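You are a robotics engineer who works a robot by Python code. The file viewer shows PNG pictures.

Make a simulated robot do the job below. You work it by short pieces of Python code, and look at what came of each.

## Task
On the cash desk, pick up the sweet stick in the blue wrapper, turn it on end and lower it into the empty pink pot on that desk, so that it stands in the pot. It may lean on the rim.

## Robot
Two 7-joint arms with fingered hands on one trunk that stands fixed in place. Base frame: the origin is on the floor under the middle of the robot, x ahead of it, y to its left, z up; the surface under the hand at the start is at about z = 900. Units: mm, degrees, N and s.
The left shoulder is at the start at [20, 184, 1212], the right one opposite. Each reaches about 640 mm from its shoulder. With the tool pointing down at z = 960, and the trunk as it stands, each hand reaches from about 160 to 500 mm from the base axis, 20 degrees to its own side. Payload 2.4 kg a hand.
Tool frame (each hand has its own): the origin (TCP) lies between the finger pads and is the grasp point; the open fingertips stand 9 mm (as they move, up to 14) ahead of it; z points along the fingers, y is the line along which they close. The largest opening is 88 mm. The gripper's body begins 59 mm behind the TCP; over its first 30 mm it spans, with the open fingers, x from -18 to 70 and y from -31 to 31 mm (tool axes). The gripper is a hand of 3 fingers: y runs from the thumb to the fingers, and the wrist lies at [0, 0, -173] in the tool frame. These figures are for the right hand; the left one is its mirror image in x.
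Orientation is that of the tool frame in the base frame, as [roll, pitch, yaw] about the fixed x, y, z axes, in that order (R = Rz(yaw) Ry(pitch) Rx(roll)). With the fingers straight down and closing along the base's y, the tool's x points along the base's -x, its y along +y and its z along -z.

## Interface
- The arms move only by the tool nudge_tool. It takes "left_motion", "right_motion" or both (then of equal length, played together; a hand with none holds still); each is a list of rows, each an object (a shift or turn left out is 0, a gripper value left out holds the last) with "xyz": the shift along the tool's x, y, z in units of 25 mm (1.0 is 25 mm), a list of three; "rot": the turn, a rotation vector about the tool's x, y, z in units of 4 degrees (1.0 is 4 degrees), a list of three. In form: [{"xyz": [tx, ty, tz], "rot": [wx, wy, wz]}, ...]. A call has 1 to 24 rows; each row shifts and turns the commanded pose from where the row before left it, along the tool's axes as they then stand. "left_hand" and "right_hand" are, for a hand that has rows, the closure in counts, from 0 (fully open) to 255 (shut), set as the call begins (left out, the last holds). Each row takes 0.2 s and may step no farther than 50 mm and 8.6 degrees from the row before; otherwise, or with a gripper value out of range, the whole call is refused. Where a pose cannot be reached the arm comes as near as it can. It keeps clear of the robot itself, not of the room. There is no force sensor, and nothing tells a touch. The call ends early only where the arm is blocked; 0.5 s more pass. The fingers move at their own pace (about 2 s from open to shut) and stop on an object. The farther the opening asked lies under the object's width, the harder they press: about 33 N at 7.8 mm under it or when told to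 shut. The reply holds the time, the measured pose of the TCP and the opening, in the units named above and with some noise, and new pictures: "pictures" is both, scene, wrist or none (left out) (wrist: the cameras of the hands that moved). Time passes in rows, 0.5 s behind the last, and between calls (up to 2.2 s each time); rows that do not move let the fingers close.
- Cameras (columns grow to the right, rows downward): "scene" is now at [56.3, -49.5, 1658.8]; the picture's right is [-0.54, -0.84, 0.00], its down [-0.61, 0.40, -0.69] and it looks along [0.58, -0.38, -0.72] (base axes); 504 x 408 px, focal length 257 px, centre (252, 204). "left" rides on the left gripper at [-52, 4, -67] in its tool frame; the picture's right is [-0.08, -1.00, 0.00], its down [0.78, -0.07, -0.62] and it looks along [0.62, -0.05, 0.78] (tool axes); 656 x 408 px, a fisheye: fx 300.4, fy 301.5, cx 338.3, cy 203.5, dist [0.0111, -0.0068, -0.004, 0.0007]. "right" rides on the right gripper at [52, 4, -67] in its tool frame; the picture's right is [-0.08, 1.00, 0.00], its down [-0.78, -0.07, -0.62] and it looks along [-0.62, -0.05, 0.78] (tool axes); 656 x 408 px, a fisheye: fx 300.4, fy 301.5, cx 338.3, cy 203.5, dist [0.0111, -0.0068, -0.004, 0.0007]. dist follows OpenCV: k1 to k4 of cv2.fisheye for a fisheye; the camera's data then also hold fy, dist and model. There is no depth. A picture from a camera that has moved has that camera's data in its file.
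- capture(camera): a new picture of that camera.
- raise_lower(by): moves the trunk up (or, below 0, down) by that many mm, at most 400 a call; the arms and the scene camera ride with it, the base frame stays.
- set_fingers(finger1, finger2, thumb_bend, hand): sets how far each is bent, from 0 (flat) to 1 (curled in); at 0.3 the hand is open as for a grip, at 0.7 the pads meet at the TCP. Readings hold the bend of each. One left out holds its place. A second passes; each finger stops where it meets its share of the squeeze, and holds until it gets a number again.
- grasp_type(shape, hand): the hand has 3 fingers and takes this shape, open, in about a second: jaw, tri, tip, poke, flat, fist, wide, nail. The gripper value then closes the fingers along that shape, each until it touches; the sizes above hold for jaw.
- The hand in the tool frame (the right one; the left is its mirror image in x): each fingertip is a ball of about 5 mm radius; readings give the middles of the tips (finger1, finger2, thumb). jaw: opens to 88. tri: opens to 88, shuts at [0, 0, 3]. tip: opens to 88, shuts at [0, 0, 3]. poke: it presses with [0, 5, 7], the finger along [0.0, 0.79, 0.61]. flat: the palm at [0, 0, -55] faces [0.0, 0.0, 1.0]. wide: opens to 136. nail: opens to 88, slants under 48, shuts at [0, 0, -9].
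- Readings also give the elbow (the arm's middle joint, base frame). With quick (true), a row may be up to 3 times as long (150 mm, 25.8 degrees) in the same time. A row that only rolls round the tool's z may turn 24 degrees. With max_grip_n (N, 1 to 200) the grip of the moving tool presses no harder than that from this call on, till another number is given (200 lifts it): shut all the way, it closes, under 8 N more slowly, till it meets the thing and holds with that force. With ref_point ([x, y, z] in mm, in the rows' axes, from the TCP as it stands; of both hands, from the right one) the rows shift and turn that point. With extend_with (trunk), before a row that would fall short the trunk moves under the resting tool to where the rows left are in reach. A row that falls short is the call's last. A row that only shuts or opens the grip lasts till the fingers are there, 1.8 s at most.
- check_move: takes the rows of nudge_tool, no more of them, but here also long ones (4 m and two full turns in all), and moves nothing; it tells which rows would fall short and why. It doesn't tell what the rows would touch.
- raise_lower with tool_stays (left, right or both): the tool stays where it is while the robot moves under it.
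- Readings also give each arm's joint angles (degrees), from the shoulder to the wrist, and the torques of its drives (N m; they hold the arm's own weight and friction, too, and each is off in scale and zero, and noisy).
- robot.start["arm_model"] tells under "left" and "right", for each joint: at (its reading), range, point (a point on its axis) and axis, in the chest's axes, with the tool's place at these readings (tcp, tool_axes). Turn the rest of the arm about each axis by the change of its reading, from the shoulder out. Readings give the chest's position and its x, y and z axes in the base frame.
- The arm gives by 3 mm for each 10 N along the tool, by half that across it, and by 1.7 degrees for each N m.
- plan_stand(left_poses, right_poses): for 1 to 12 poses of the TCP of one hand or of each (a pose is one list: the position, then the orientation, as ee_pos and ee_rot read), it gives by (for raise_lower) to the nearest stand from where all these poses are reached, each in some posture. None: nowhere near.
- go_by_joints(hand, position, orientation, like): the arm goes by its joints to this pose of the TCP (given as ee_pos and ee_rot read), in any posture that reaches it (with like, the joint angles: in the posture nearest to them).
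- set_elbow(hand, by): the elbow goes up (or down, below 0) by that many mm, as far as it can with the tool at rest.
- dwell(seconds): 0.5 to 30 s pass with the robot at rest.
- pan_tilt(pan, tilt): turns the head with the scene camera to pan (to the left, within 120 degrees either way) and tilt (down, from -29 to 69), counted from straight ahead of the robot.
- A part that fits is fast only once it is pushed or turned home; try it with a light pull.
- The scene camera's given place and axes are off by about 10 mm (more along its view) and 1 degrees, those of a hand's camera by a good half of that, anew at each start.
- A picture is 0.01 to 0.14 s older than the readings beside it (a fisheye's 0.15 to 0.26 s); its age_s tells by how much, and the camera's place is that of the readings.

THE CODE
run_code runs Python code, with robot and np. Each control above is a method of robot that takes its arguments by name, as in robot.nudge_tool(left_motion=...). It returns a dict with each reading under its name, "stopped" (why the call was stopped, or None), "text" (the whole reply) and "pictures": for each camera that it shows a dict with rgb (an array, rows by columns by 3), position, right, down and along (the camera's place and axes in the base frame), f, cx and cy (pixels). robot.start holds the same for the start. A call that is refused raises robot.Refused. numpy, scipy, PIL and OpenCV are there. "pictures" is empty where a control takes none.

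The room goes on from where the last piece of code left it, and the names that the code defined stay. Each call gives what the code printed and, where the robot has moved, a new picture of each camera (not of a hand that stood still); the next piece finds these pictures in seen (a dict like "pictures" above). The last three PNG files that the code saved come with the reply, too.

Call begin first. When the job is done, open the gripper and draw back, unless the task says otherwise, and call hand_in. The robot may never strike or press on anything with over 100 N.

Request:
begin()

```text
The code runs in /workdir/runs/start0.
t: 0.0
left_ee_pos: [325.5, -7.0, 1244.1]
left_ee_rot: [-180.0, 0.1, -179.9]
left_width: 87.9
left_shape: jaw
left_bend: [0.3, 0.3, 0.3]
left_fingertips: [[-7.8, 49.1, 2.3], [8.0, 48.7, 3.5], [-0.5, -50.7, 2.7]]
left_joint angles: [129.7, 3.9, 80.1, 66.2, 129.0, 100.0, -27.6]
left_joint torques: [4.25, 1.11, 2.19, -1.73, 0.03, 0.02, 0.04]
left_elbow: [207.7, 174.2, 1361.2]
right_ee_pos: [308.1, -344.9, 1221.9]
right_ee_rot: [-180.0, 0.0, -180.0]
right_width: 88.1
right_shape: jaw
right_bend: [0.3, 0.3, 0.3]
right_fingertips: [[7.7, 49.3, 3.7], [-8.1, 49.3, 3.5], [-0.3, -50.1, 2.3]]
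right_joint angles: [167.1, 25.8, -9.0, 83.8, -23.1, -79.0, -101.0]
right_joint torques: [5.33, -3.88, 0.9, -2.22, 0.01, 0.01, -0.02]
right_elbow: [89.4, -290.8, 1416.8]
trunk travel left (down, up): [-425.0, 405.0]
chest position: [0.4, 0.4, 1211.0]
chest axes: [[1.0, 0.0, -0.0002], [0.0, 1.0, 0.0001], [0.0002, -0.0001, 1.0]]
head pan, tilt: [-33.0, 46.4]
at 0 s; pictures: scene, right, left
```

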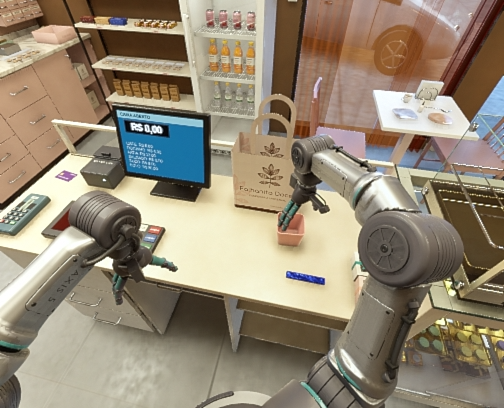

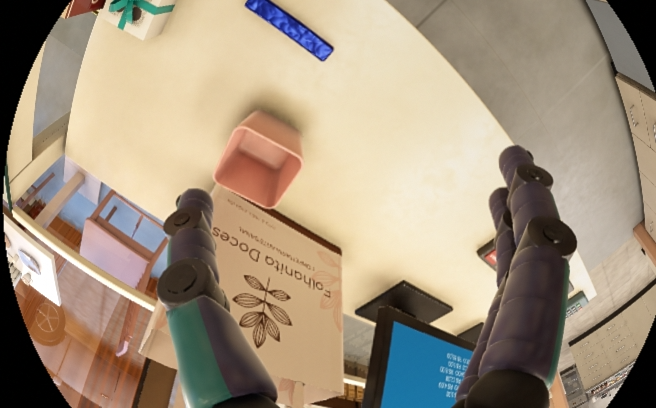

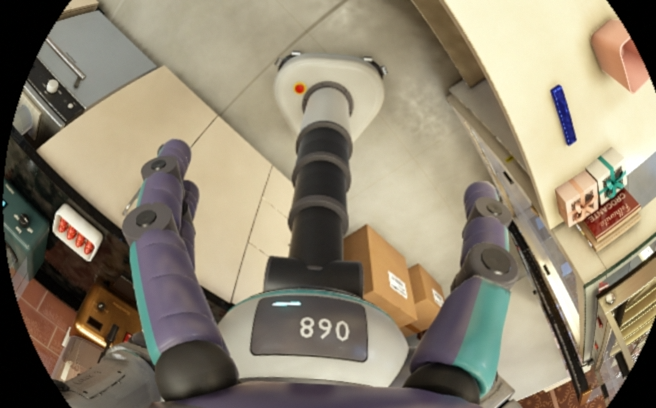

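```python
import numpy as np, cv2, json
from PIL import Image
s=robot.start
for k,v in s.items():
    if k not in('pictures','text'): print(k,v)
for c,p in s['pictures'].items():
    print(c,{k:v for k,v in p.items() if k!='rgb'})
Image.fromarray(s['pictures']['scene']['rgb']).resize((1512,1224),Image.LANCZOS).save('a.png')
Image.fromarray(s['pictures']['right']['rgb']).resize((1640,1020),Image.LANCZOS).save('b.png')
Image.fromarray(s['pictures']['left']['rgb']).resize((1640,1020),Image.LANCZOS).save('c.png')
```

```text
stopped None
t 0.0
left_ee_pos [325.5, -7.0, 1244.1]
left_ee_rot [-180.0, 0.1, -179.9]
left_width 87.9
left_shape jaw
left_bend [0.3, 0.3, 0.3]
left_fingertips [[-7.8, 49.1, 2.3], [8.0, 48.7, 3.5], [-0.5, -50.7, 2.7]]
left_joint angles [129.7, 3.9, 80.1, 66.2, 129.0, 100.0, -27.6]
left_joint torques [4.25, 1.11, 2.19, -1.73, 0.03, 0.02, 0.04]
left_elbow [207.7, 174.2, 1361.2]
right_ee_pos [308.1, -344.9, 1221.9]
right_ee_rot [-180.0, 0.0, -180.0]
right_width 88.1
right_shape jaw
right_bend [0.3, 0.3, 0.3]
right_fingertips [[7.7, 49.3, 3.7], [-8.1, 49.3, 3.5], [-0.3, -50.1, 2.3]]
right_joint angles [167.1, 25.8, -9.0, 83.8, -23.1, -79.0, -101.0]
right_joint torques [5.33, -3.88, 0.9, -2.22, 0.01, 0.01, -0.02]
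right_elbow [89.4, -290.8, 1416.8]
trunk travel left (down, up) [-425.0, 405.0]
chest position [0.4, 0.4, 1211.0]
chest axes [[1.0, 0.0, -0.0002], [0.0, 1.0, 0.0001], [0.0002, -0.0001, 1.0]]
head pan, tilt [-33.0, 46.4]
arm_model {'left': {'at': [129.69, 3.86, 80.06, 66.23, 128.99, 100.02, -27.65], 'range': [[-66.0, 170.0], [-23.0, 147.0], [-147.0, 147.0], [2.0, 144.0], [-164.0, 164.0], [-115.0, 115.0], [-172.0, 172.0]], 'point': [[19.7, 123.3, 0.2], [19.7, 184.5, 0.2], [74.8, 189.3, 46.0], [207.5, 174.8, 150.3], [256.5, 125.2, 178.9], [325.1, -5.8, 205.0], [325.2, -5.8, 150.0]], 'axis': [[0.0, -1.0, 0.0001], [-0.6389, 0.0001, 0.7693], [-0.7676, -0.0673, -0.6374], [0.6204, 0.1721, -0.7652], [-0.457, 0.8722, -0.1743], [0.8858, 0.4641, 0.0003], [-0.0004, 0.0001, 1.0]], 'slides': [False, False, False, False, False, False, False], 'tcp': [325.2, -5.8, 32.0], 'tool_axes': [[-1.0, -0.0001, -0.0004], [-0.0001, 1.0, -0.0001], [0.0004, -0.0001, -1.0]]}, 'right': {'at': [167.07, 25.84, -9.02, 83.82, -23.06, -78.96, -101.0], 'range': [[-66.0, 170.0], [-23.0, 147.0], [-147.0, 147.0], [2.0, 144.0], [-164.0, 164.0], [-115.0, 115.0], [-172.0, 172.0]], 'point': [[19.7, -123.0, 0.2], [19.7, -184.2, 0.3], [34.2, -215.5, 63.2], [92.7, -292.1, 202.6], [163.3, -316.3, 212.7], [308.0, -344.4, 184.0], [308.0, -344.4, 129.0]], 'axis': [[0.0, -1.0, 0.0001], [0.9747, 0.0, -0.2236], [0.2012, -0.4357, 0.8773], [0.2491, 0.8889, 0.3844], [0.9635, -0.1873, -0.1913], [-0.1908, -0.9816, 0.0001], [0.0003, -0.0002, -1.0]], 'slides': [False, False, False, False, False, False, False], 'tcp': [308.0, -344.4, 10.9], 'tool_axes': [[-1.0, 0.0, -0.0003], [0.0, 1.0, -0.0002], [0.0003, -0.0002, -1.0]]}}
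scene {'position': array([  56.3,  -49.5, 1658.8]), 'right': array([-0.5449, -0.8385,  0.    ]), 'down': array([-0.6079,  0.395 , -0.6888]), 'along': array([ 0.5776, -0.3753, -0.7249]), 'f': 257.3, 'cx': 252.0, 'cy': 204.0, 'age_s': 0.028}
right {'position': array([ 254.7, -341.3, 1288.7]), 'right': array([ 8.610e-02,  9.963e-01, -7.000e-04]), 'down': array([ 0.7813, -0.0671,  0.6205]), 'along': array([ 0.6182, -0.0539, -0.7842]), 'f': 300.4, 'cx': 338.3, 'cy': 203.5, 'fy': 301.5, 'dist': array([ 0.0111, -0.0068, -0.004 ,  0.0007]), 'model': 'fisheye', 'age_s': 0.196}
left {'position': array([ 3.7730e+02, -8.0000e-01,  1.3093e+03]), 'right': array([ 0.0845, -0.9964, -0.0014]), 'down': array([-0.7807, -0.067 ,  0.6212]), 'along': array([-0.6191, -0.0513, -0.7836]), 'f': 300.4, 'cx': 338.3, 'cy': 203.5, 'fy': 301.5, 'dist': array([ 0.0111, -0.0068, -0.004 ,  0.0007]), 'model': 'fisheye', 'age_s': 0.16}
at 0 s; pictures: a.png, b.png, c.png
```

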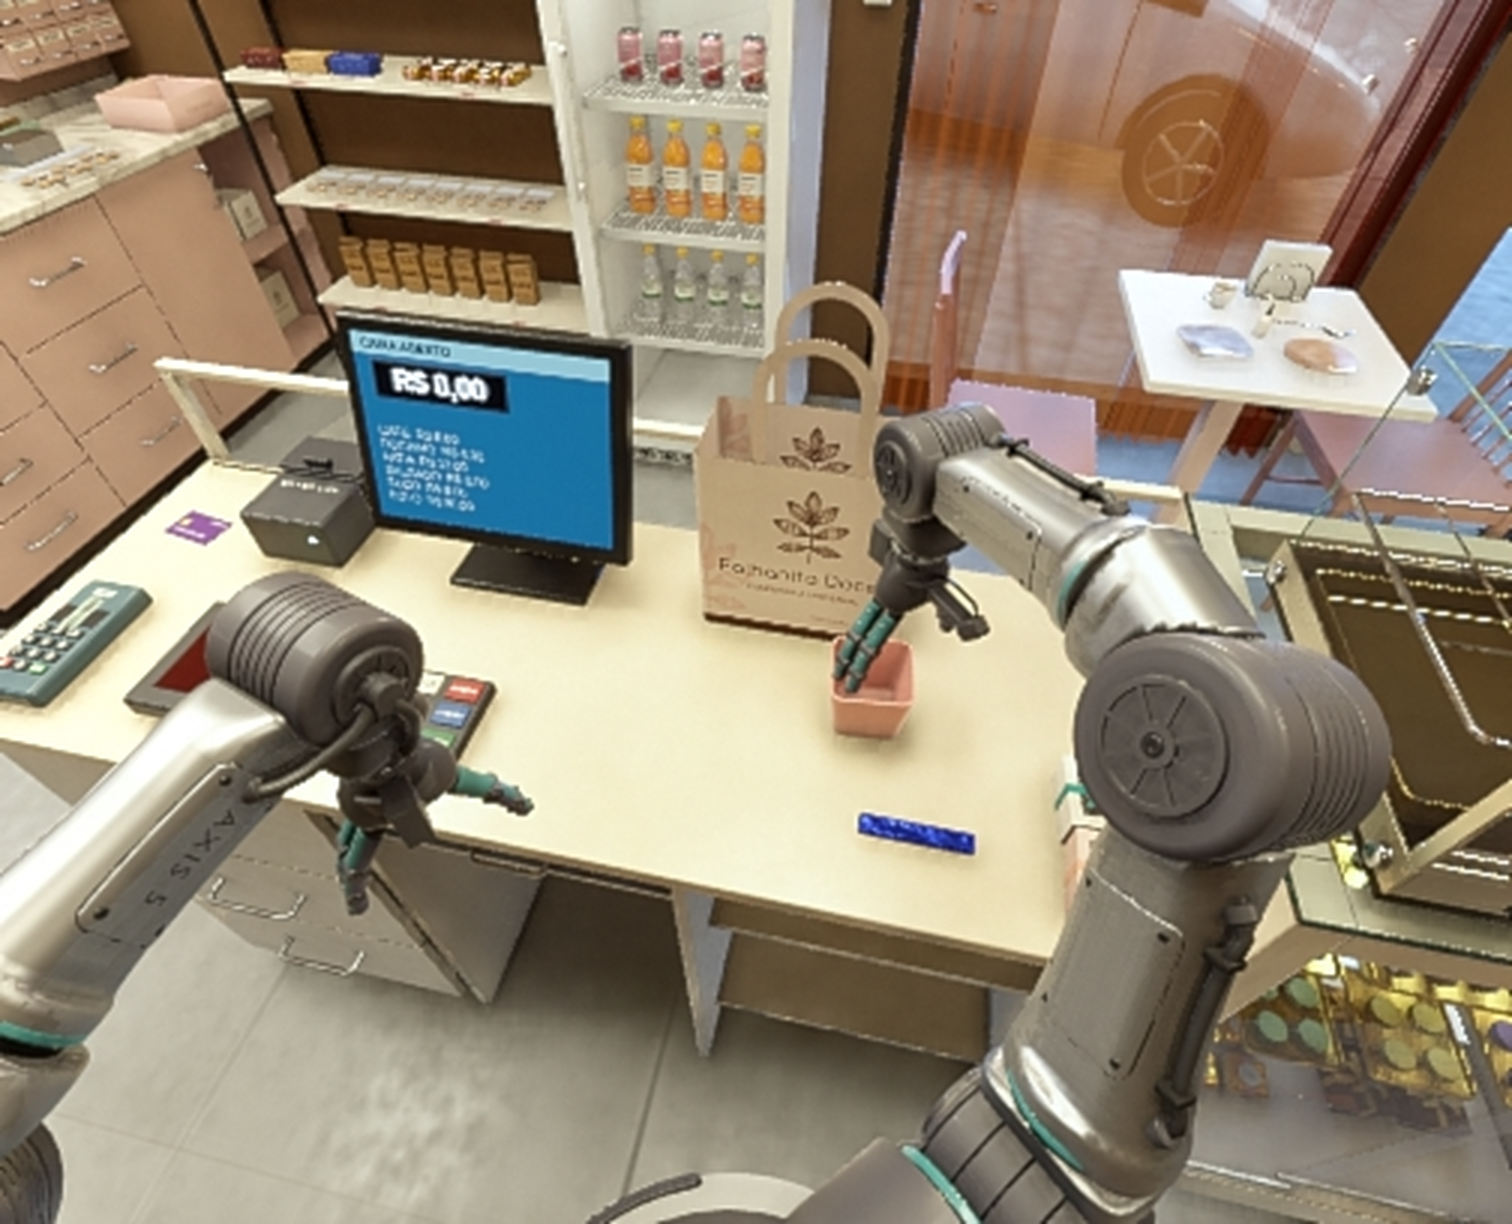

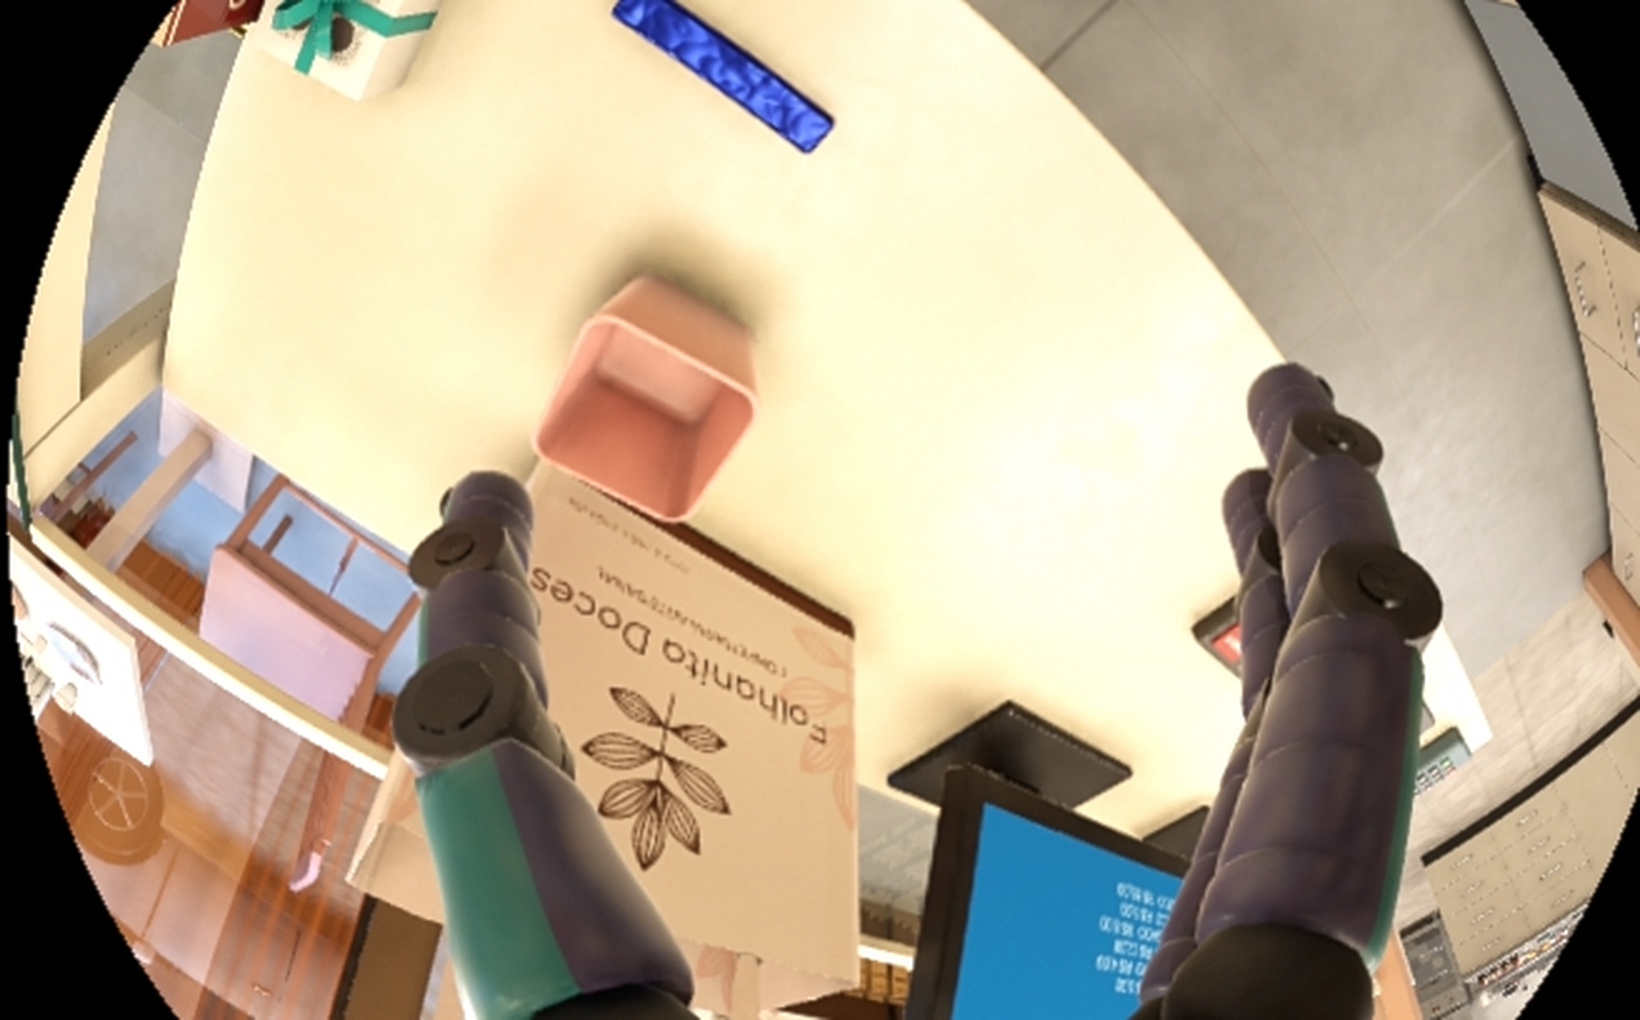

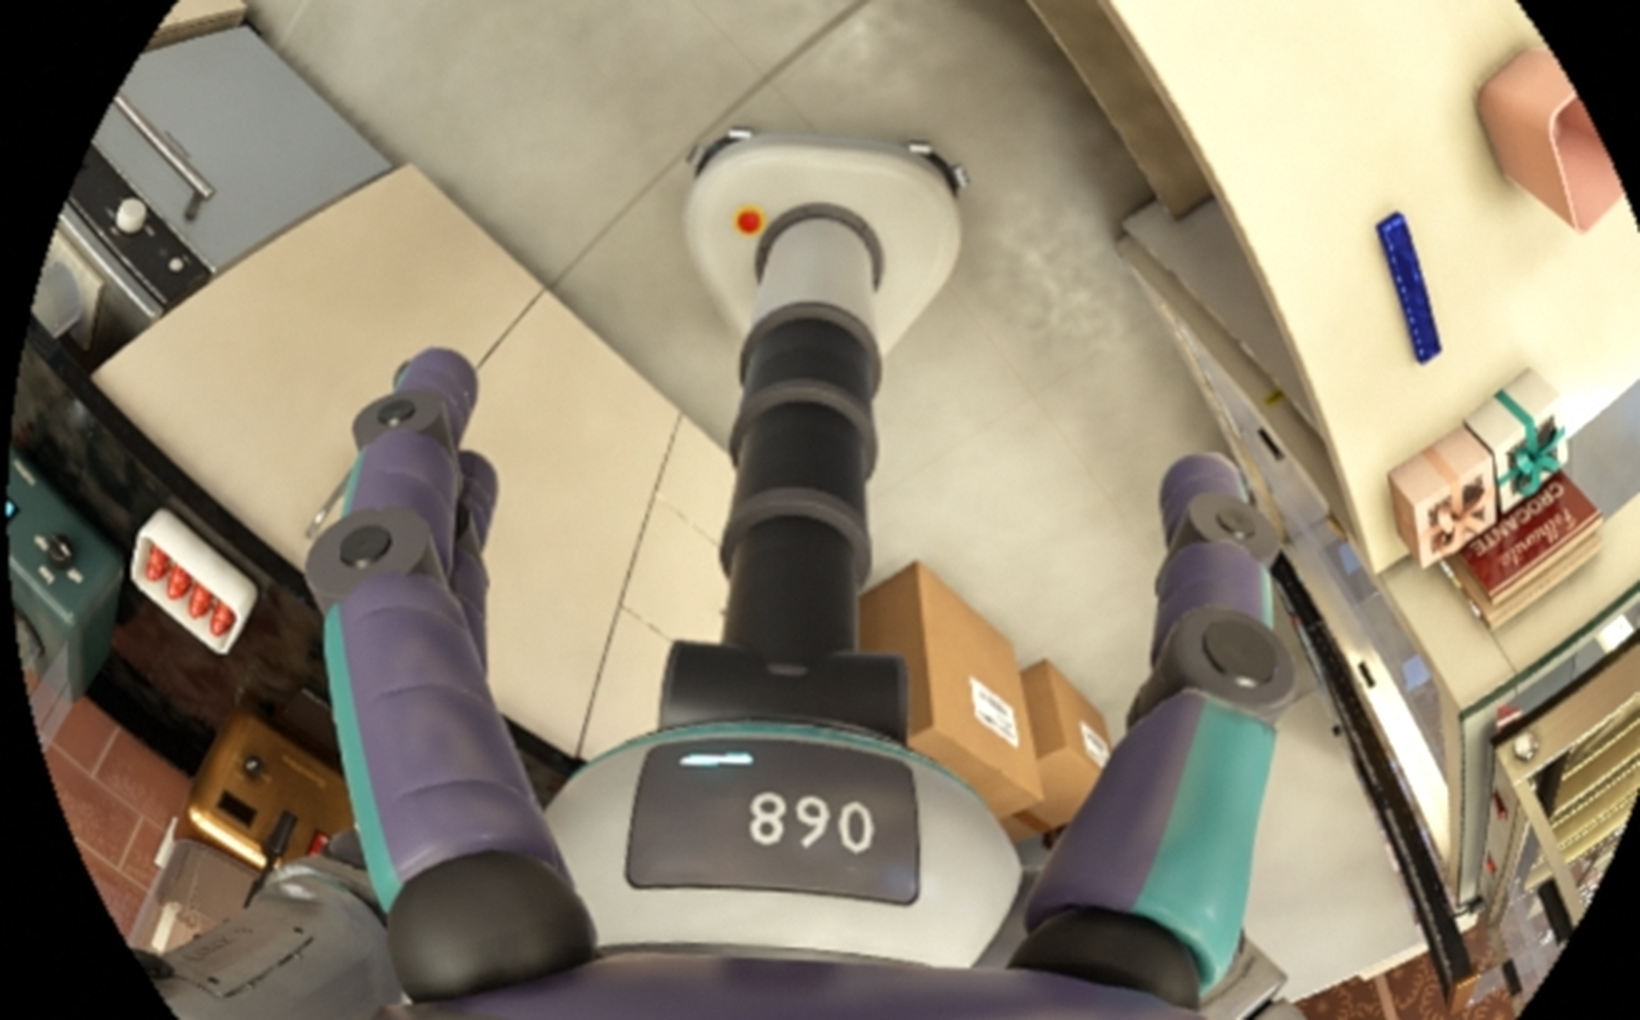

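```python
from scipy.spatial.transform import Rotation as Rot
def ray(p,u,v):
    if p.get('model')=='fisheye':
        K=np.array([[p['f'],0,p['cx']],[0,p['fy'],p['cy']],[0,0,1]])
        x=(u-p['cx'])/p['f']; y=(v-p['cy'])/p['fy']
        td=np.hypot(x,y); t=td; k=p['dist']
        for i in range(20):
            t=td/(1+k[0]*t**2+k[1]*t**4+k[2]*t**6+k[3]*t**8)
        d=np.array([x/td*np.sin(t),y/td*np.sin(t),np.cos(t)])
    else:
        d=np.array([(u-p['cx'])/p['f'],(v-p['cy'])/p['f'],1.])
    d=d[0]*np.array(p['right'])+d[1]*np.array(p['down'])+d[2]*np.array(p['along'])
    return np.array(p['position'],float),d/np.linalg.norm(d)
def proj(p,X):
    d=np.array(X,float)-p['position']
    c=np.array([d@p['right'],d@p['down'],d@p['along']])
    if p.get('model')=='fisheye':
        r=np.hypot(c[0],c[1]); t=np.arctan2(r,c[2]); k=p['dist']
        td=t*(1+k[0]*t**2+k[1]*t**4+k[2]*t**6+k[3]*t**8)
        return np.array([p['cx']+p['f']*td*c[0]/r,p['cy']+p['fy']*td*c[1]/r])
    return np.array([p['cx']+p['f']*c[0]/c[2],p['cy']+p['f']*c[1]/c[2]])
def onz(p,u,v,z):
    o,d=ray(p,u,v); return o+d*(z-o[2])/d[2]
def tri(rs):
    A=np.zeros((3,3));b=np.zeros(3)
    for o,d in rs:
        M=np.eye(3)-np.outer(d,d);A+=M;b+=M@o
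    X=np.linalg.solve(A,b)
    return X,[round(float(np.linalg.norm((np.eye(3)-np.outer(d,d))@(X-o))),1) for o,d in rs]
np.set_printoptions(precision=1,suppress=True)
P0=s['pictures']
S=lambda u,v:ray(P0['scene'],(u+.5)/3-.5,(v+.5)/3-.5)
R_=lambda u,v:ray(P0['right'],(u+.5)/2.5-.5,(v+.5)/2.5-.5)
L_=lambda u,v:ray(P0['left'],(u+.5)/2.5-.5,(v+.5)/2.5-.5)
print('stick end left',tri([S(859,824),R_(820,136),L_(1391,218)]))
print('stick end right',tri([S(975,842),R_(624,4),L_(1430,356)]))
for z in(900,910):
  for n,r in [('S',S(859,824)),('R',R_(820,136)),('L',L_(1391,218)),('S',S(975,842)),('R',R_(624,4)),('L',L_(1430,356))]:
    o,d=r;print(z,n,o+d*(z-o[2])/d[2])
print('pot rim near left',tri([S(834,698),R_(756,400),L_(1555,115)]))
print('pot rim near right',tri([S(911,704),R_(592,317),L_(1580,228)]))
print('pot rim far right',tri([S(911,644),R_(536,447)]))
print('pot rim far left',tri([S(836,638),R_(680,520)]))
```

```text
stick end left (array([ 326.2, -358.1,  906.9]), [9.1, 5.9, 5.5])
stick end right (array([ 242.3, -442.4,  912.4]), [9.6, 4.7, 9.4])
900 S [ 338.3 -363.7  900. ]
900 R [ 321.9 -360.7  900. ]
900 L [ 322.7 -358.   900. ]
900 S [ 255.  -453.6  900. ]
900 R [ 238.6 -449.5  900. ]
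900 L [ 234.4 -444.6  900. ]
910 S [ 334.6 -359.6  910. ]
910 R [ 320.2 -360.2  910. ]
910 L [ 324.1 -349.3  910. ]
910 S [ 252.4 -448.3  910. ]
910 R [ 239.1 -446.7  910. ]
910 L [ 237.8 -433.8  910. ]
pot rim near left (array([ 435.1, -399.8,  979.1]), [7.4, 5.3, 2.3])
pot rim near right (array([ 381.4, -466.9,  977.7]), [9.4, 5.3, 6.3])
pot rim far right (array([ 457. , -529.3,  968.7]), [6.0, 6.0])
pot rim far left (array([ 514.8, -460.5,  966.8]), [5.8, 5.8])
at 0 s; pictures: none, as the robot has not moved
```

```python
from scipy.spatial.transform import Slerp
state={'r':s}
def cur(r=None):
    r=r or state['r']
    return np.array(r['right_ee_pos'],float),Rot.from_euler('xyz',r['right_ee_rot'],degrees=True)
def orient(head,pitch=0):
    # tool pointing down with its x at heading 'head'; pitch swings tool z up toward that heading
    h=np.radians(head);x=np.array([np.cos(h),np.sin(h),0]);z=np.array([0,0,-1.]);y=np.cross(z,x)
    return Rot.from_matrix(np.c_[x,y,z])*Rot.from_rotvec([0,np.radians(pitch),0])
def rows_to(p0,R0,p1,R1,mm=25,deg=6,n=None):
    p1=np.array(p1,float)
    rv=(R0.inv()*R1).as_rotvec()
    if n is None: n=max(1,int(np.ceil(max(np.linalg.norm(p1-p0)/mm,np.degrees(np.linalg.norm(rv))/deg))))
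    rows=[];R=R0
    for i in range(n):
        rows.append({'xyz':[float(a) for a in R.inv().apply((p1-p0)/n)/25],'rot':[float(a) for a in np.degrees(rv)/n/4]})
        R=R*Rot.from_rotvec(rv/n)
    return rows
def show(r):
    print('stopped',r['stopped'],'t',r['t'])
    for k in('right_ee_pos','right_ee_rot','right_width','right_bend','right_fingertips','right_joint angles','right_joint torques','right_elbow','chest position'): print(' ',k,r.get(k))
def go(p1,R1,mm=25,deg=6,n=None,quiet=False,**kw):
    p0,R0=cur()
    rows=rows_to(p0,R0,p1,R1,mm,deg,n)
    for i in range(0,len(rows),24):
        r=robot.nudge_tool(right_motion=rows[i:i+24],**kw);state['r']=r
        if r['stopped']: print(r['text']);break
    if not quiet: show(r)
    return r
print(orient(180).as_euler('xyz',degrees=True),orient(-38,75).as_matrix().round(2).tolist())
p0,R0=cur()
Rg=orient(45.7)
rows=rows_to(p0,R0,[290,-390,1100],Rg,deg=7)
print(len(rows))
print(robot.check_move(right_motion=rows)['text'])
for n,r in [('giftR',R_(360,99)),('giftR',R_(405,80)),('bag base L',R_(853,632)),('bagS',S(706,620)),('bagS',S(832,638))]:
    o,d=r;print(n,o+d*(900-o[2])/d[2])
```

```text
[180.   0. 180.] [[0.2, -0.62, 0.76], [-0.16, -0.79, -0.59], [0.97, -0.0, -0.26]]
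20
every row is in reach
right fingertips at the last pose, as now bent (base frame): [[331.0, -418.0, 1096.0], [320.0, -430.0, 1096.0], [254.0, -355.0, 1097.0]]
giftR [ 248.1 -613.3  900. ]
giftR [ 246.7 -580.5  900. ]
bag base L [ 680.2 -373.3  900. ]
bagS [ 687.4 -377.8  900. ]
bagS [ 569.1 -500.4  900. ]
at 0 s; pictures: scene
```

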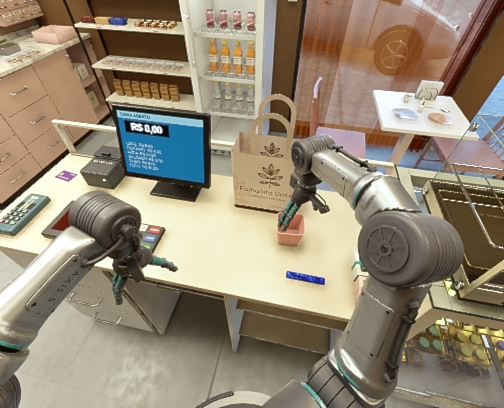

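```python
r=go([330,-400,1090],orient(142))
robot.dwell(seconds=0.5)
V1=robot.capture(camera='right')['pictures']['right']
def big(p,name,box=None,k=2.5):
    im=Image.fromarray(p['rgb'])
    if box: im=im.crop(box)
    im.resize((int(im.width*k),int(im.height*k)),Image.LANCZOS).save(name)
big(V1,'a.png')
```

```text
stopped None t 1.9
  right_ee_pos [329.0, -401.5, 1089.8]
  right_ee_rot [-179.9, 0.1, 142.1]
  right_width 88.1
  right_bend [0.3, 0.3, 0.3]
  right_fingertips [[7.7, 49.3, 3.7], [-8.1, 49.3, 3.5], [-0.3, -50.1, 2.3]]
  right_joint angles [146.7, 31.3, -17.8, 82.7, -17.3, -55.9, -75.1]
  right_joint torques [7.66, -3.69, 0.05, -1.96, -0.04, 0.04, -0.06]
  right_elbow [150.5, -317.2, 1365.3]
  chest position [0.4, 0.3, 1211.0]
at 2 s; pictures: scene, right, a.png
```

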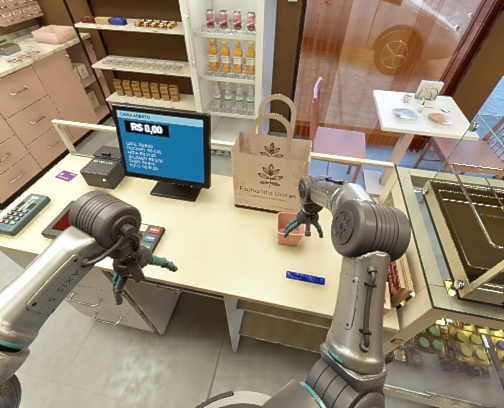

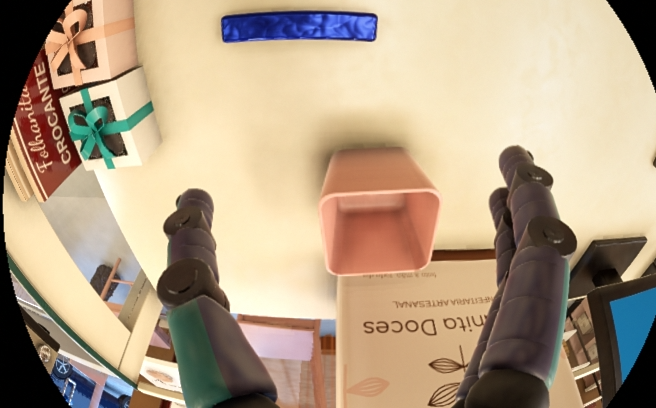

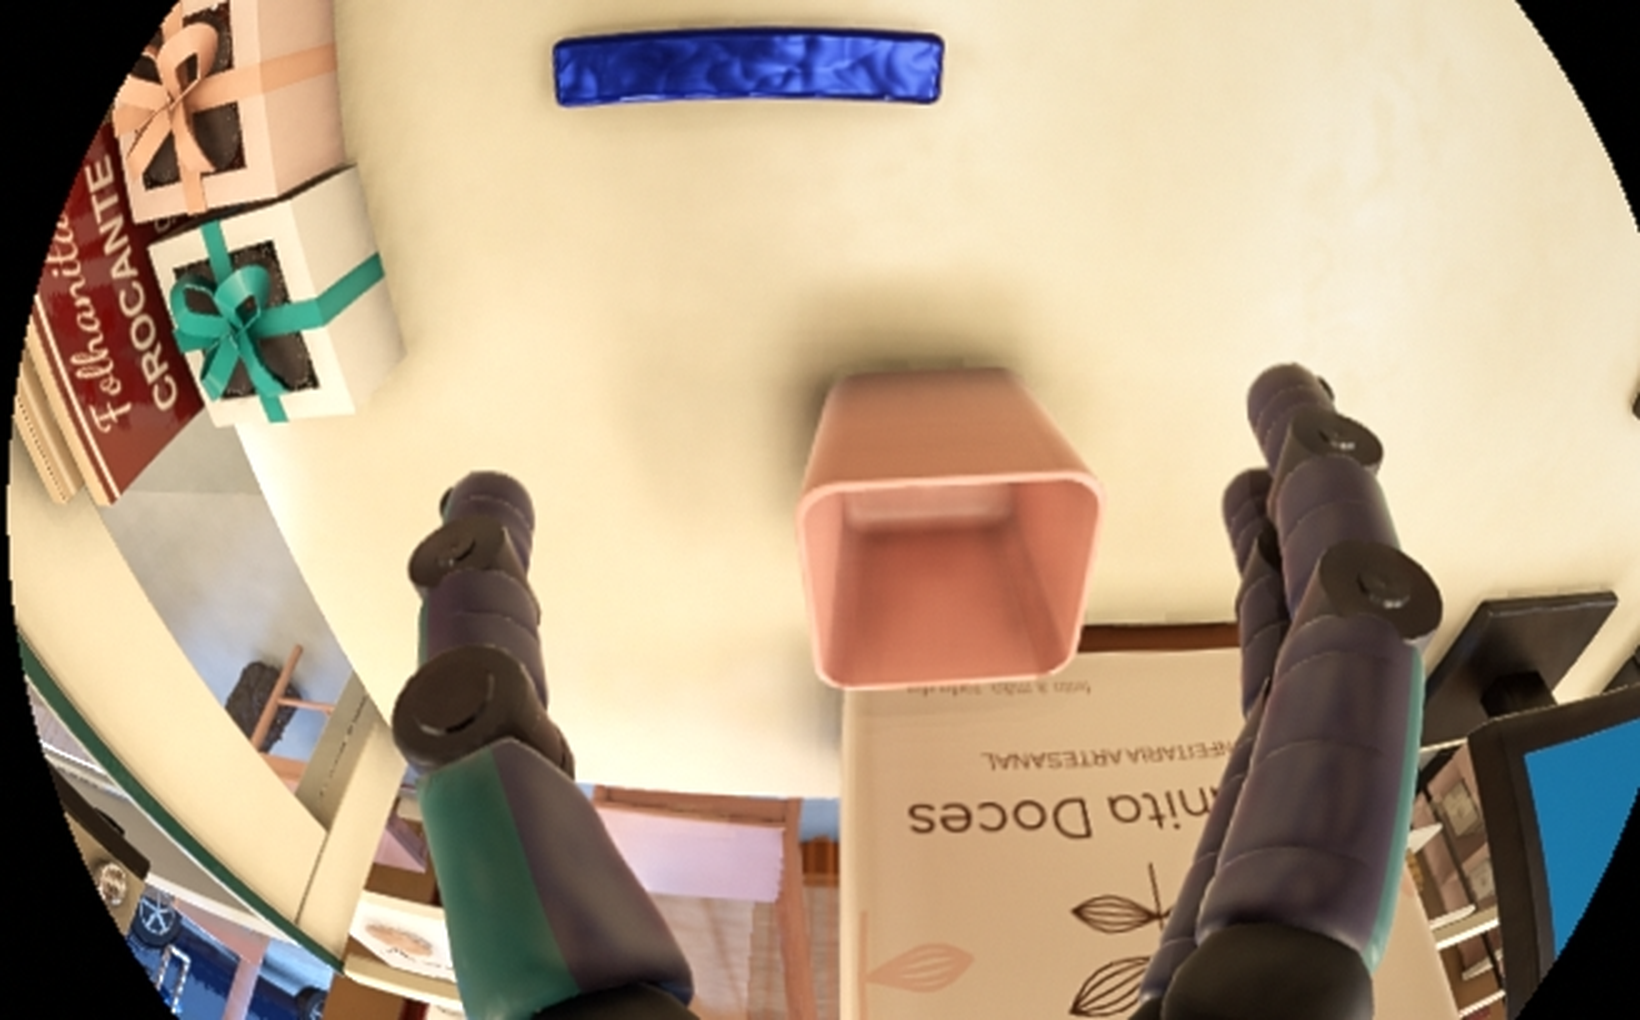

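```python
r=go([435,-460,1080],orient(142))
robot.dwell(seconds=0.5)
V2=robot.capture(camera='right')['pictures']['right']
big(V2,'a.png')
```

```text
stopped None t 4.0
  right_ee_pos [402.7, -441.1, 1082.2]
  right_ee_rot [-179.9, -0.3, 141.7]
  right_width 88.1
  right_bend [0.3, 0.3, 0.3]
  right_fingertips [[7.7, 49.3, 3.7], [-8.1, 49.3, 3.5], [-0.3, -50.1, 2.3]]
  right_joint angles [105.9, 33.8, -1.2, 15.8, -7.7, -87.7, -84.4]
  right_joint torques [10.08, -1.66, -0.23, -2.1, -0.01, 0.06, -0.01]
  right_elbow [219.4, -317.7, 1239.0]
  chest position [0.9, -0.4, 1210.0]
at 4 s; pictures: scene, right, a.png
```

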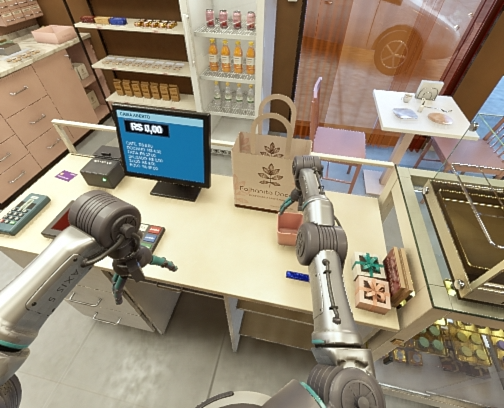

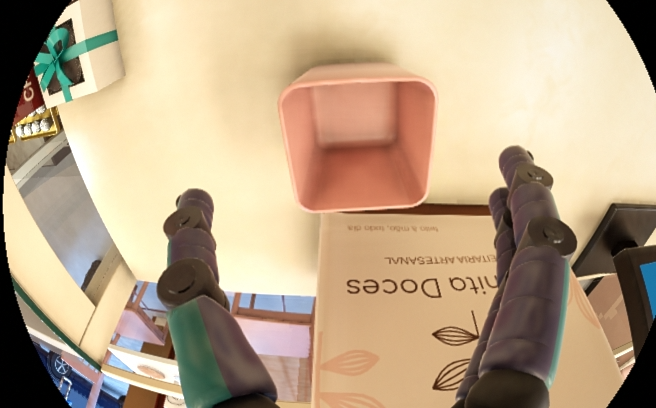

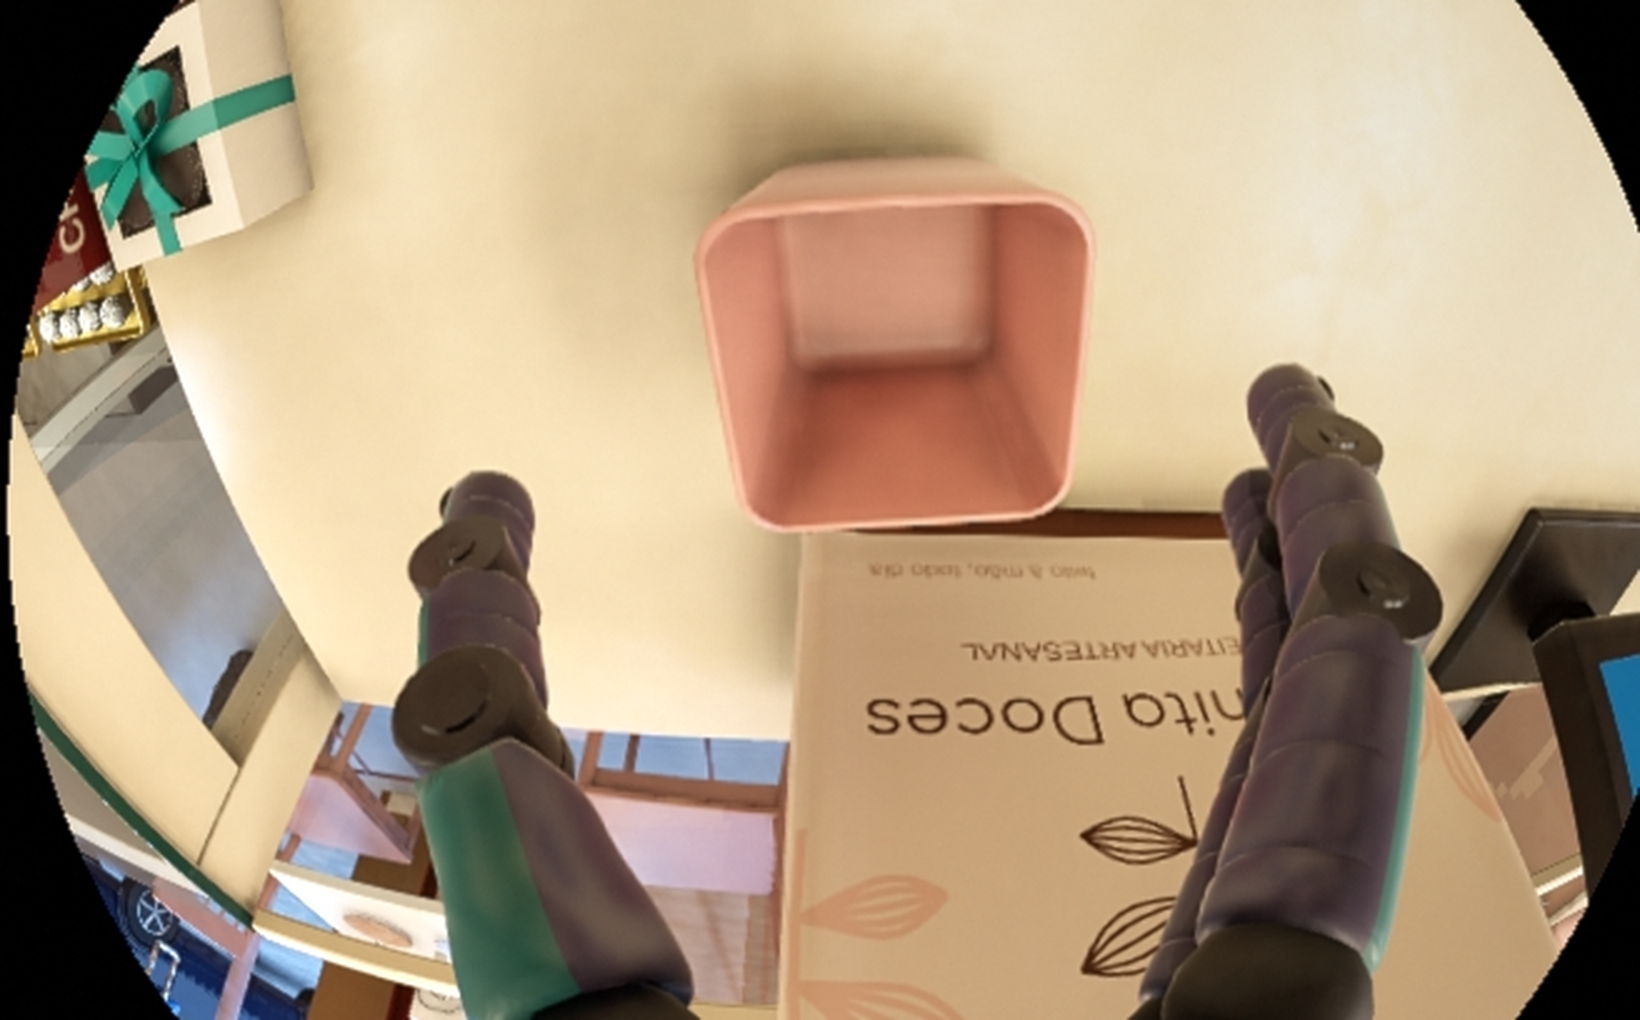

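```python
print(r['text'][:600])
r=go([310,-375,1060],orient(45.7),deg=7)
robot.dwell(seconds=0.5)
V3=robot.capture(camera='right')['pictures']['right']
big(V3,'a.png')
```

```text
t: 4.0
left_ee_pos: [325.9, -7.2, 1243.9]
left_ee_rot: [-180.0, 0.1, -179.9]
left_width: 87.9
left_shape: jaw
left_bend: [0.3, 0.3, 0.3]
left_fingertips: [[-7.8, 49.1, 2.3], [8.0, 48.7, 3.5], [-0.5, -50.7, 2.7]]
left_joint angles: [129.7, 3.7, 80.1, 65.9, 129.0, 100.2, -27.8]
left_joint torques: [4.19, 0.98, 2.14, -1.39, -0.01, -0.01, 0.01]
left_elbow: [204.4, 175.2, 1359.2]
right_ee_pos: [402.7, -441.1, 1082.2]
right_ee_rot: [-179.9, -0.3, 141.7]
right_width: 88.1
right_shape: jaw
right_bend: [0.3, 0.3, 0.3]
right_fingertips: [[7.7, 49.3, 3.7], [-8.1, 49.3, 3.5], [-0.3, -50.1, 2.3]]
right_joi
stopped None t 7.7
  right_ee_pos [311.2, -375.6, 1060.1]
  right_ee_rot [179.9, -0.1, 45.7]
  right_width 88.1
  right_bend [0.3, 0.3, 0.3]
  right_fingertips [[7.7, 49.3, 3.7], [-8.1, 49.3, 3.5], [-0.3, -50.1, 2.3]]
  right_joint angles [141.5, 16.5, -30.7, 95.1, 10.4, -44.4, 2.9]
  right_joint torques [8.09, -3.47, -0.45, -1.75, 0.0, 0.08, -0.06]
  right_elbow [177.4, -265.7, 1375.3]
  chest position [0.9, -0.5, 1210.0]
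at 8 s; pictures: scene, right, a.png
```

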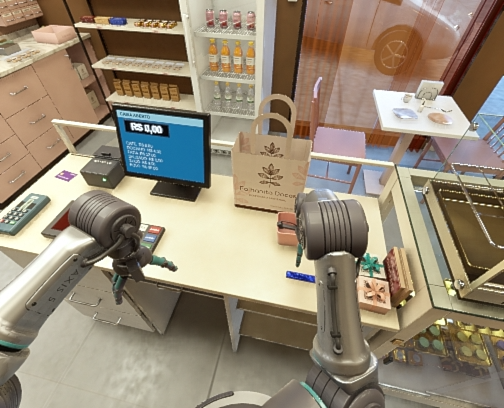

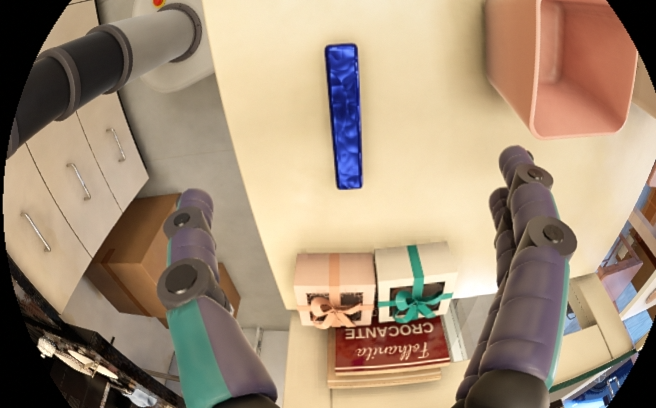

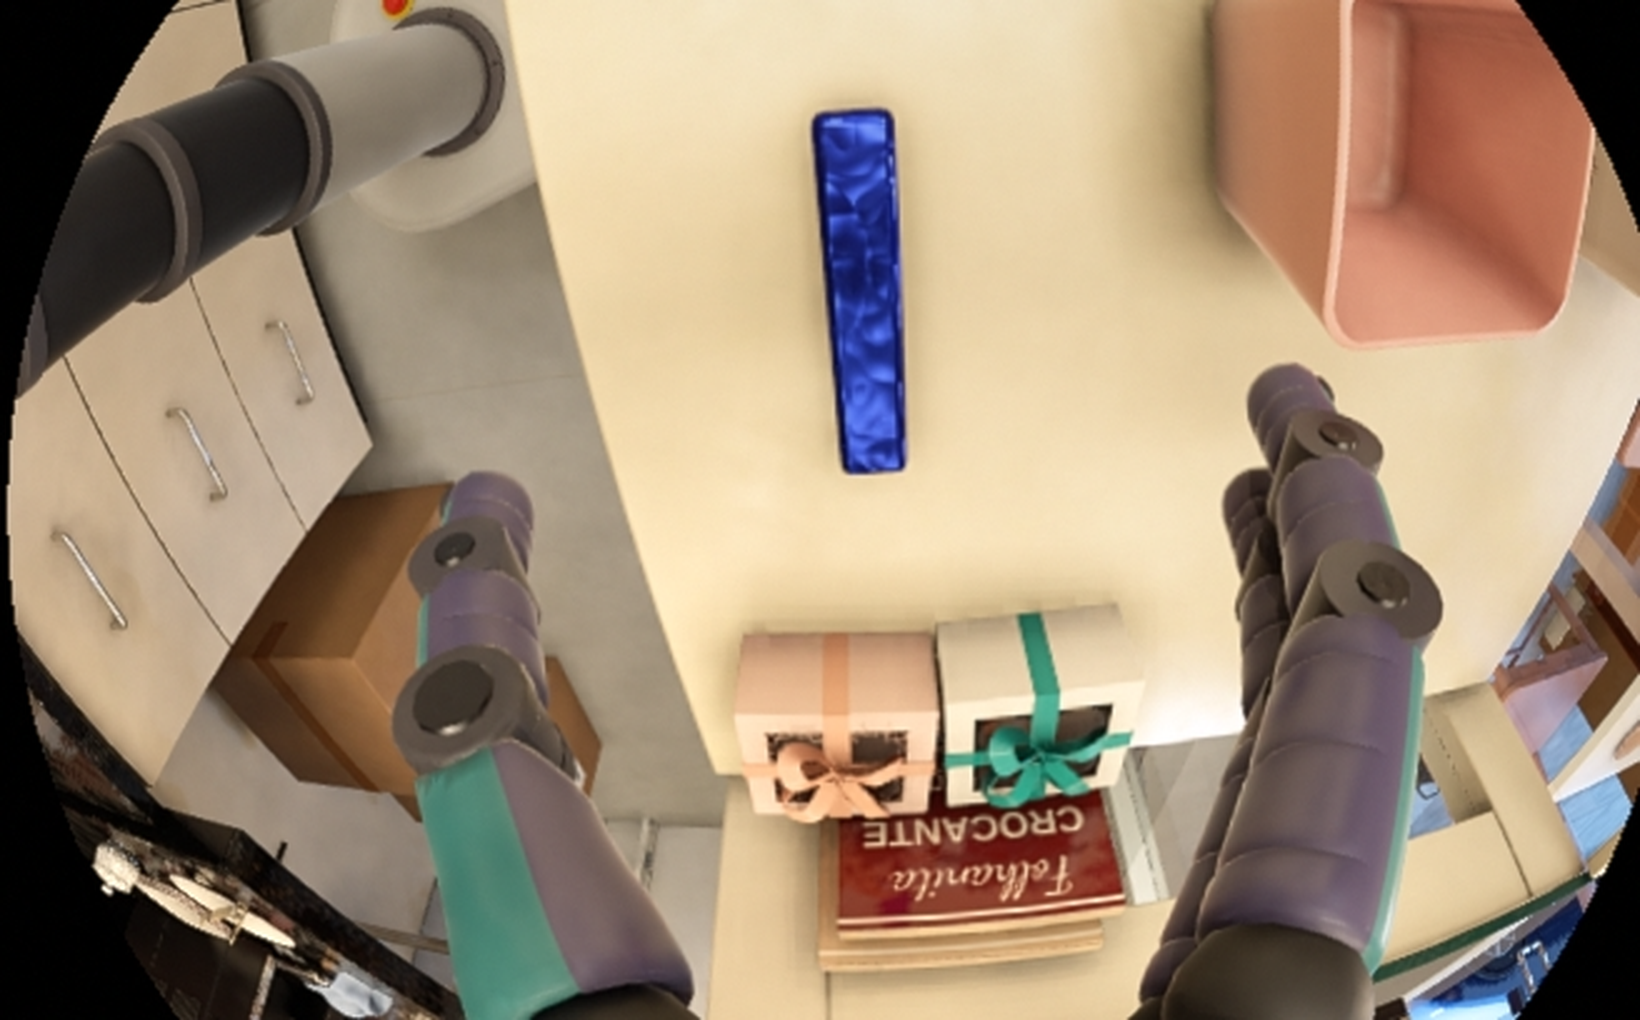

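```python
def snap():
    robot.dwell(seconds=0.5)
    r=robot.capture(camera='right');state['r']=r
    p=dict(r['pictures']['right']);p['tcp']=cur(r);return p
go([311,-375,975],orient(45.7),quiet=True);V4=snap()
go([262,-330,965],orient(70),quiet=True);V5=snap()
go([230,-352,960],orient(130),quiet=True);V6=snap()
show(state['r'])
big(V4,'a.png');big(V5,'b.png');big(V6,'c.png')
```

```text
Traceback (most recent call last):
  File "code7", line 6, in <module>
    go([311,-375,975],orient(45.7),quiet=True);V4=snap()
                                                  ~~~~^^
  File "code7", line 5, in snap
    p=dict(r['pictures']['right']);p['tcp']=cur(r);return p
                                            ~~~^^^
  File "code3", line 6, in cur
    return np.array(r['right_ee_pos'],float),Rot.from_euler('xyz',r['right_ee_rot'],degrees=True)
                    ~^^^^^^^^^^^^^^^^
KeyError: 'right_ee_pos'
at 10 s; pictures: scene, right
```

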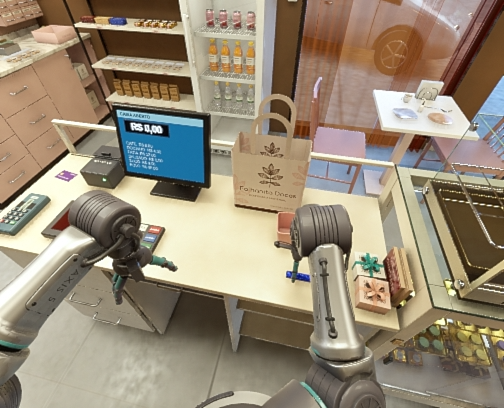

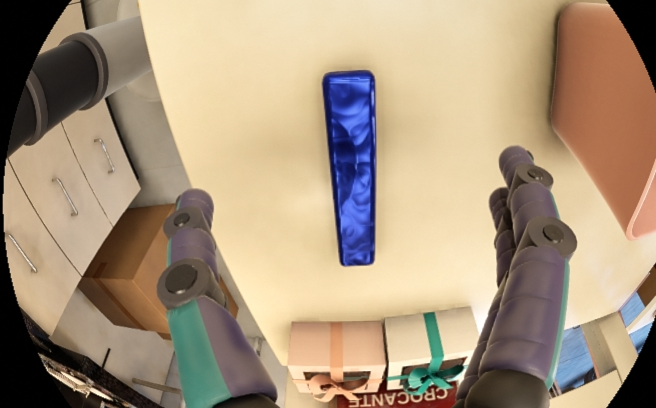

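```python
def snap():
    r=robot.dwell(seconds=0.5);state['r']=r
    p=dict(robot.capture(camera='right')['pictures']['right']);p['tcp']=cur(r);return p
V4=snap();show(state['r'])
go([275,-345,970],orient(80),quiet=True);V5=snap()
go([245,-365,965],orient(130),quiet=True);V6=snap()
show(state['r'])
big(V4,'a.png');big(V5,'b.png');big(V6,'c.png')
```

```text
stopped None t 10.4
  right_ee_pos [311.0, -373.9, 973.5]
  right_ee_rot [-179.9, 0.1, 45.8]
  right_width 88.1
  right_bend [0.3, 0.3, 0.3]
  right_fingertips [[7.7, 49.3, 3.7], [-8.1, 49.3, 3.5], [-0.3, -50.1, 2.3]]
  right_joint angles [127.6, 22.6, -24.0, 94.1, 12.1, -30.9, 1.7]
  right_joint torques [8.13, -2.51, -0.62, -1.54, 0.02, 0.02, -0.01]
  right_elbow [204.8, -284.9, 1323.6]
  chest position [0.9, -0.4, 1210.0]
stopped None t 15.1
  right_ee_pos [243.9, -365.4, 964.9]
  right_ee_rot [179.8, -0.1, 130.1]
  right_width 88.1
  right_bend [0.3, 0.3, 0.3]
  right_fingertips [[7.7, 49.3, 3.7], [-8.1, 49.3, 3.5], [-0.3, -50.1, 2.3]]
  right_joint angles [140.6, 35.9, -23.9, 113.4, -29.3, -18.2, -53.4]
  right_joint torques [5.69, -4.15, 0.21, -1.06, 0.02, -0.01, 0.0]
  right_elbow [157.8, -333.6, 1341.1]
  chest position [0.9, -0.5, 1210.0]
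at 15 s; pictures: scene, right, a.png, b.png, c.png
```

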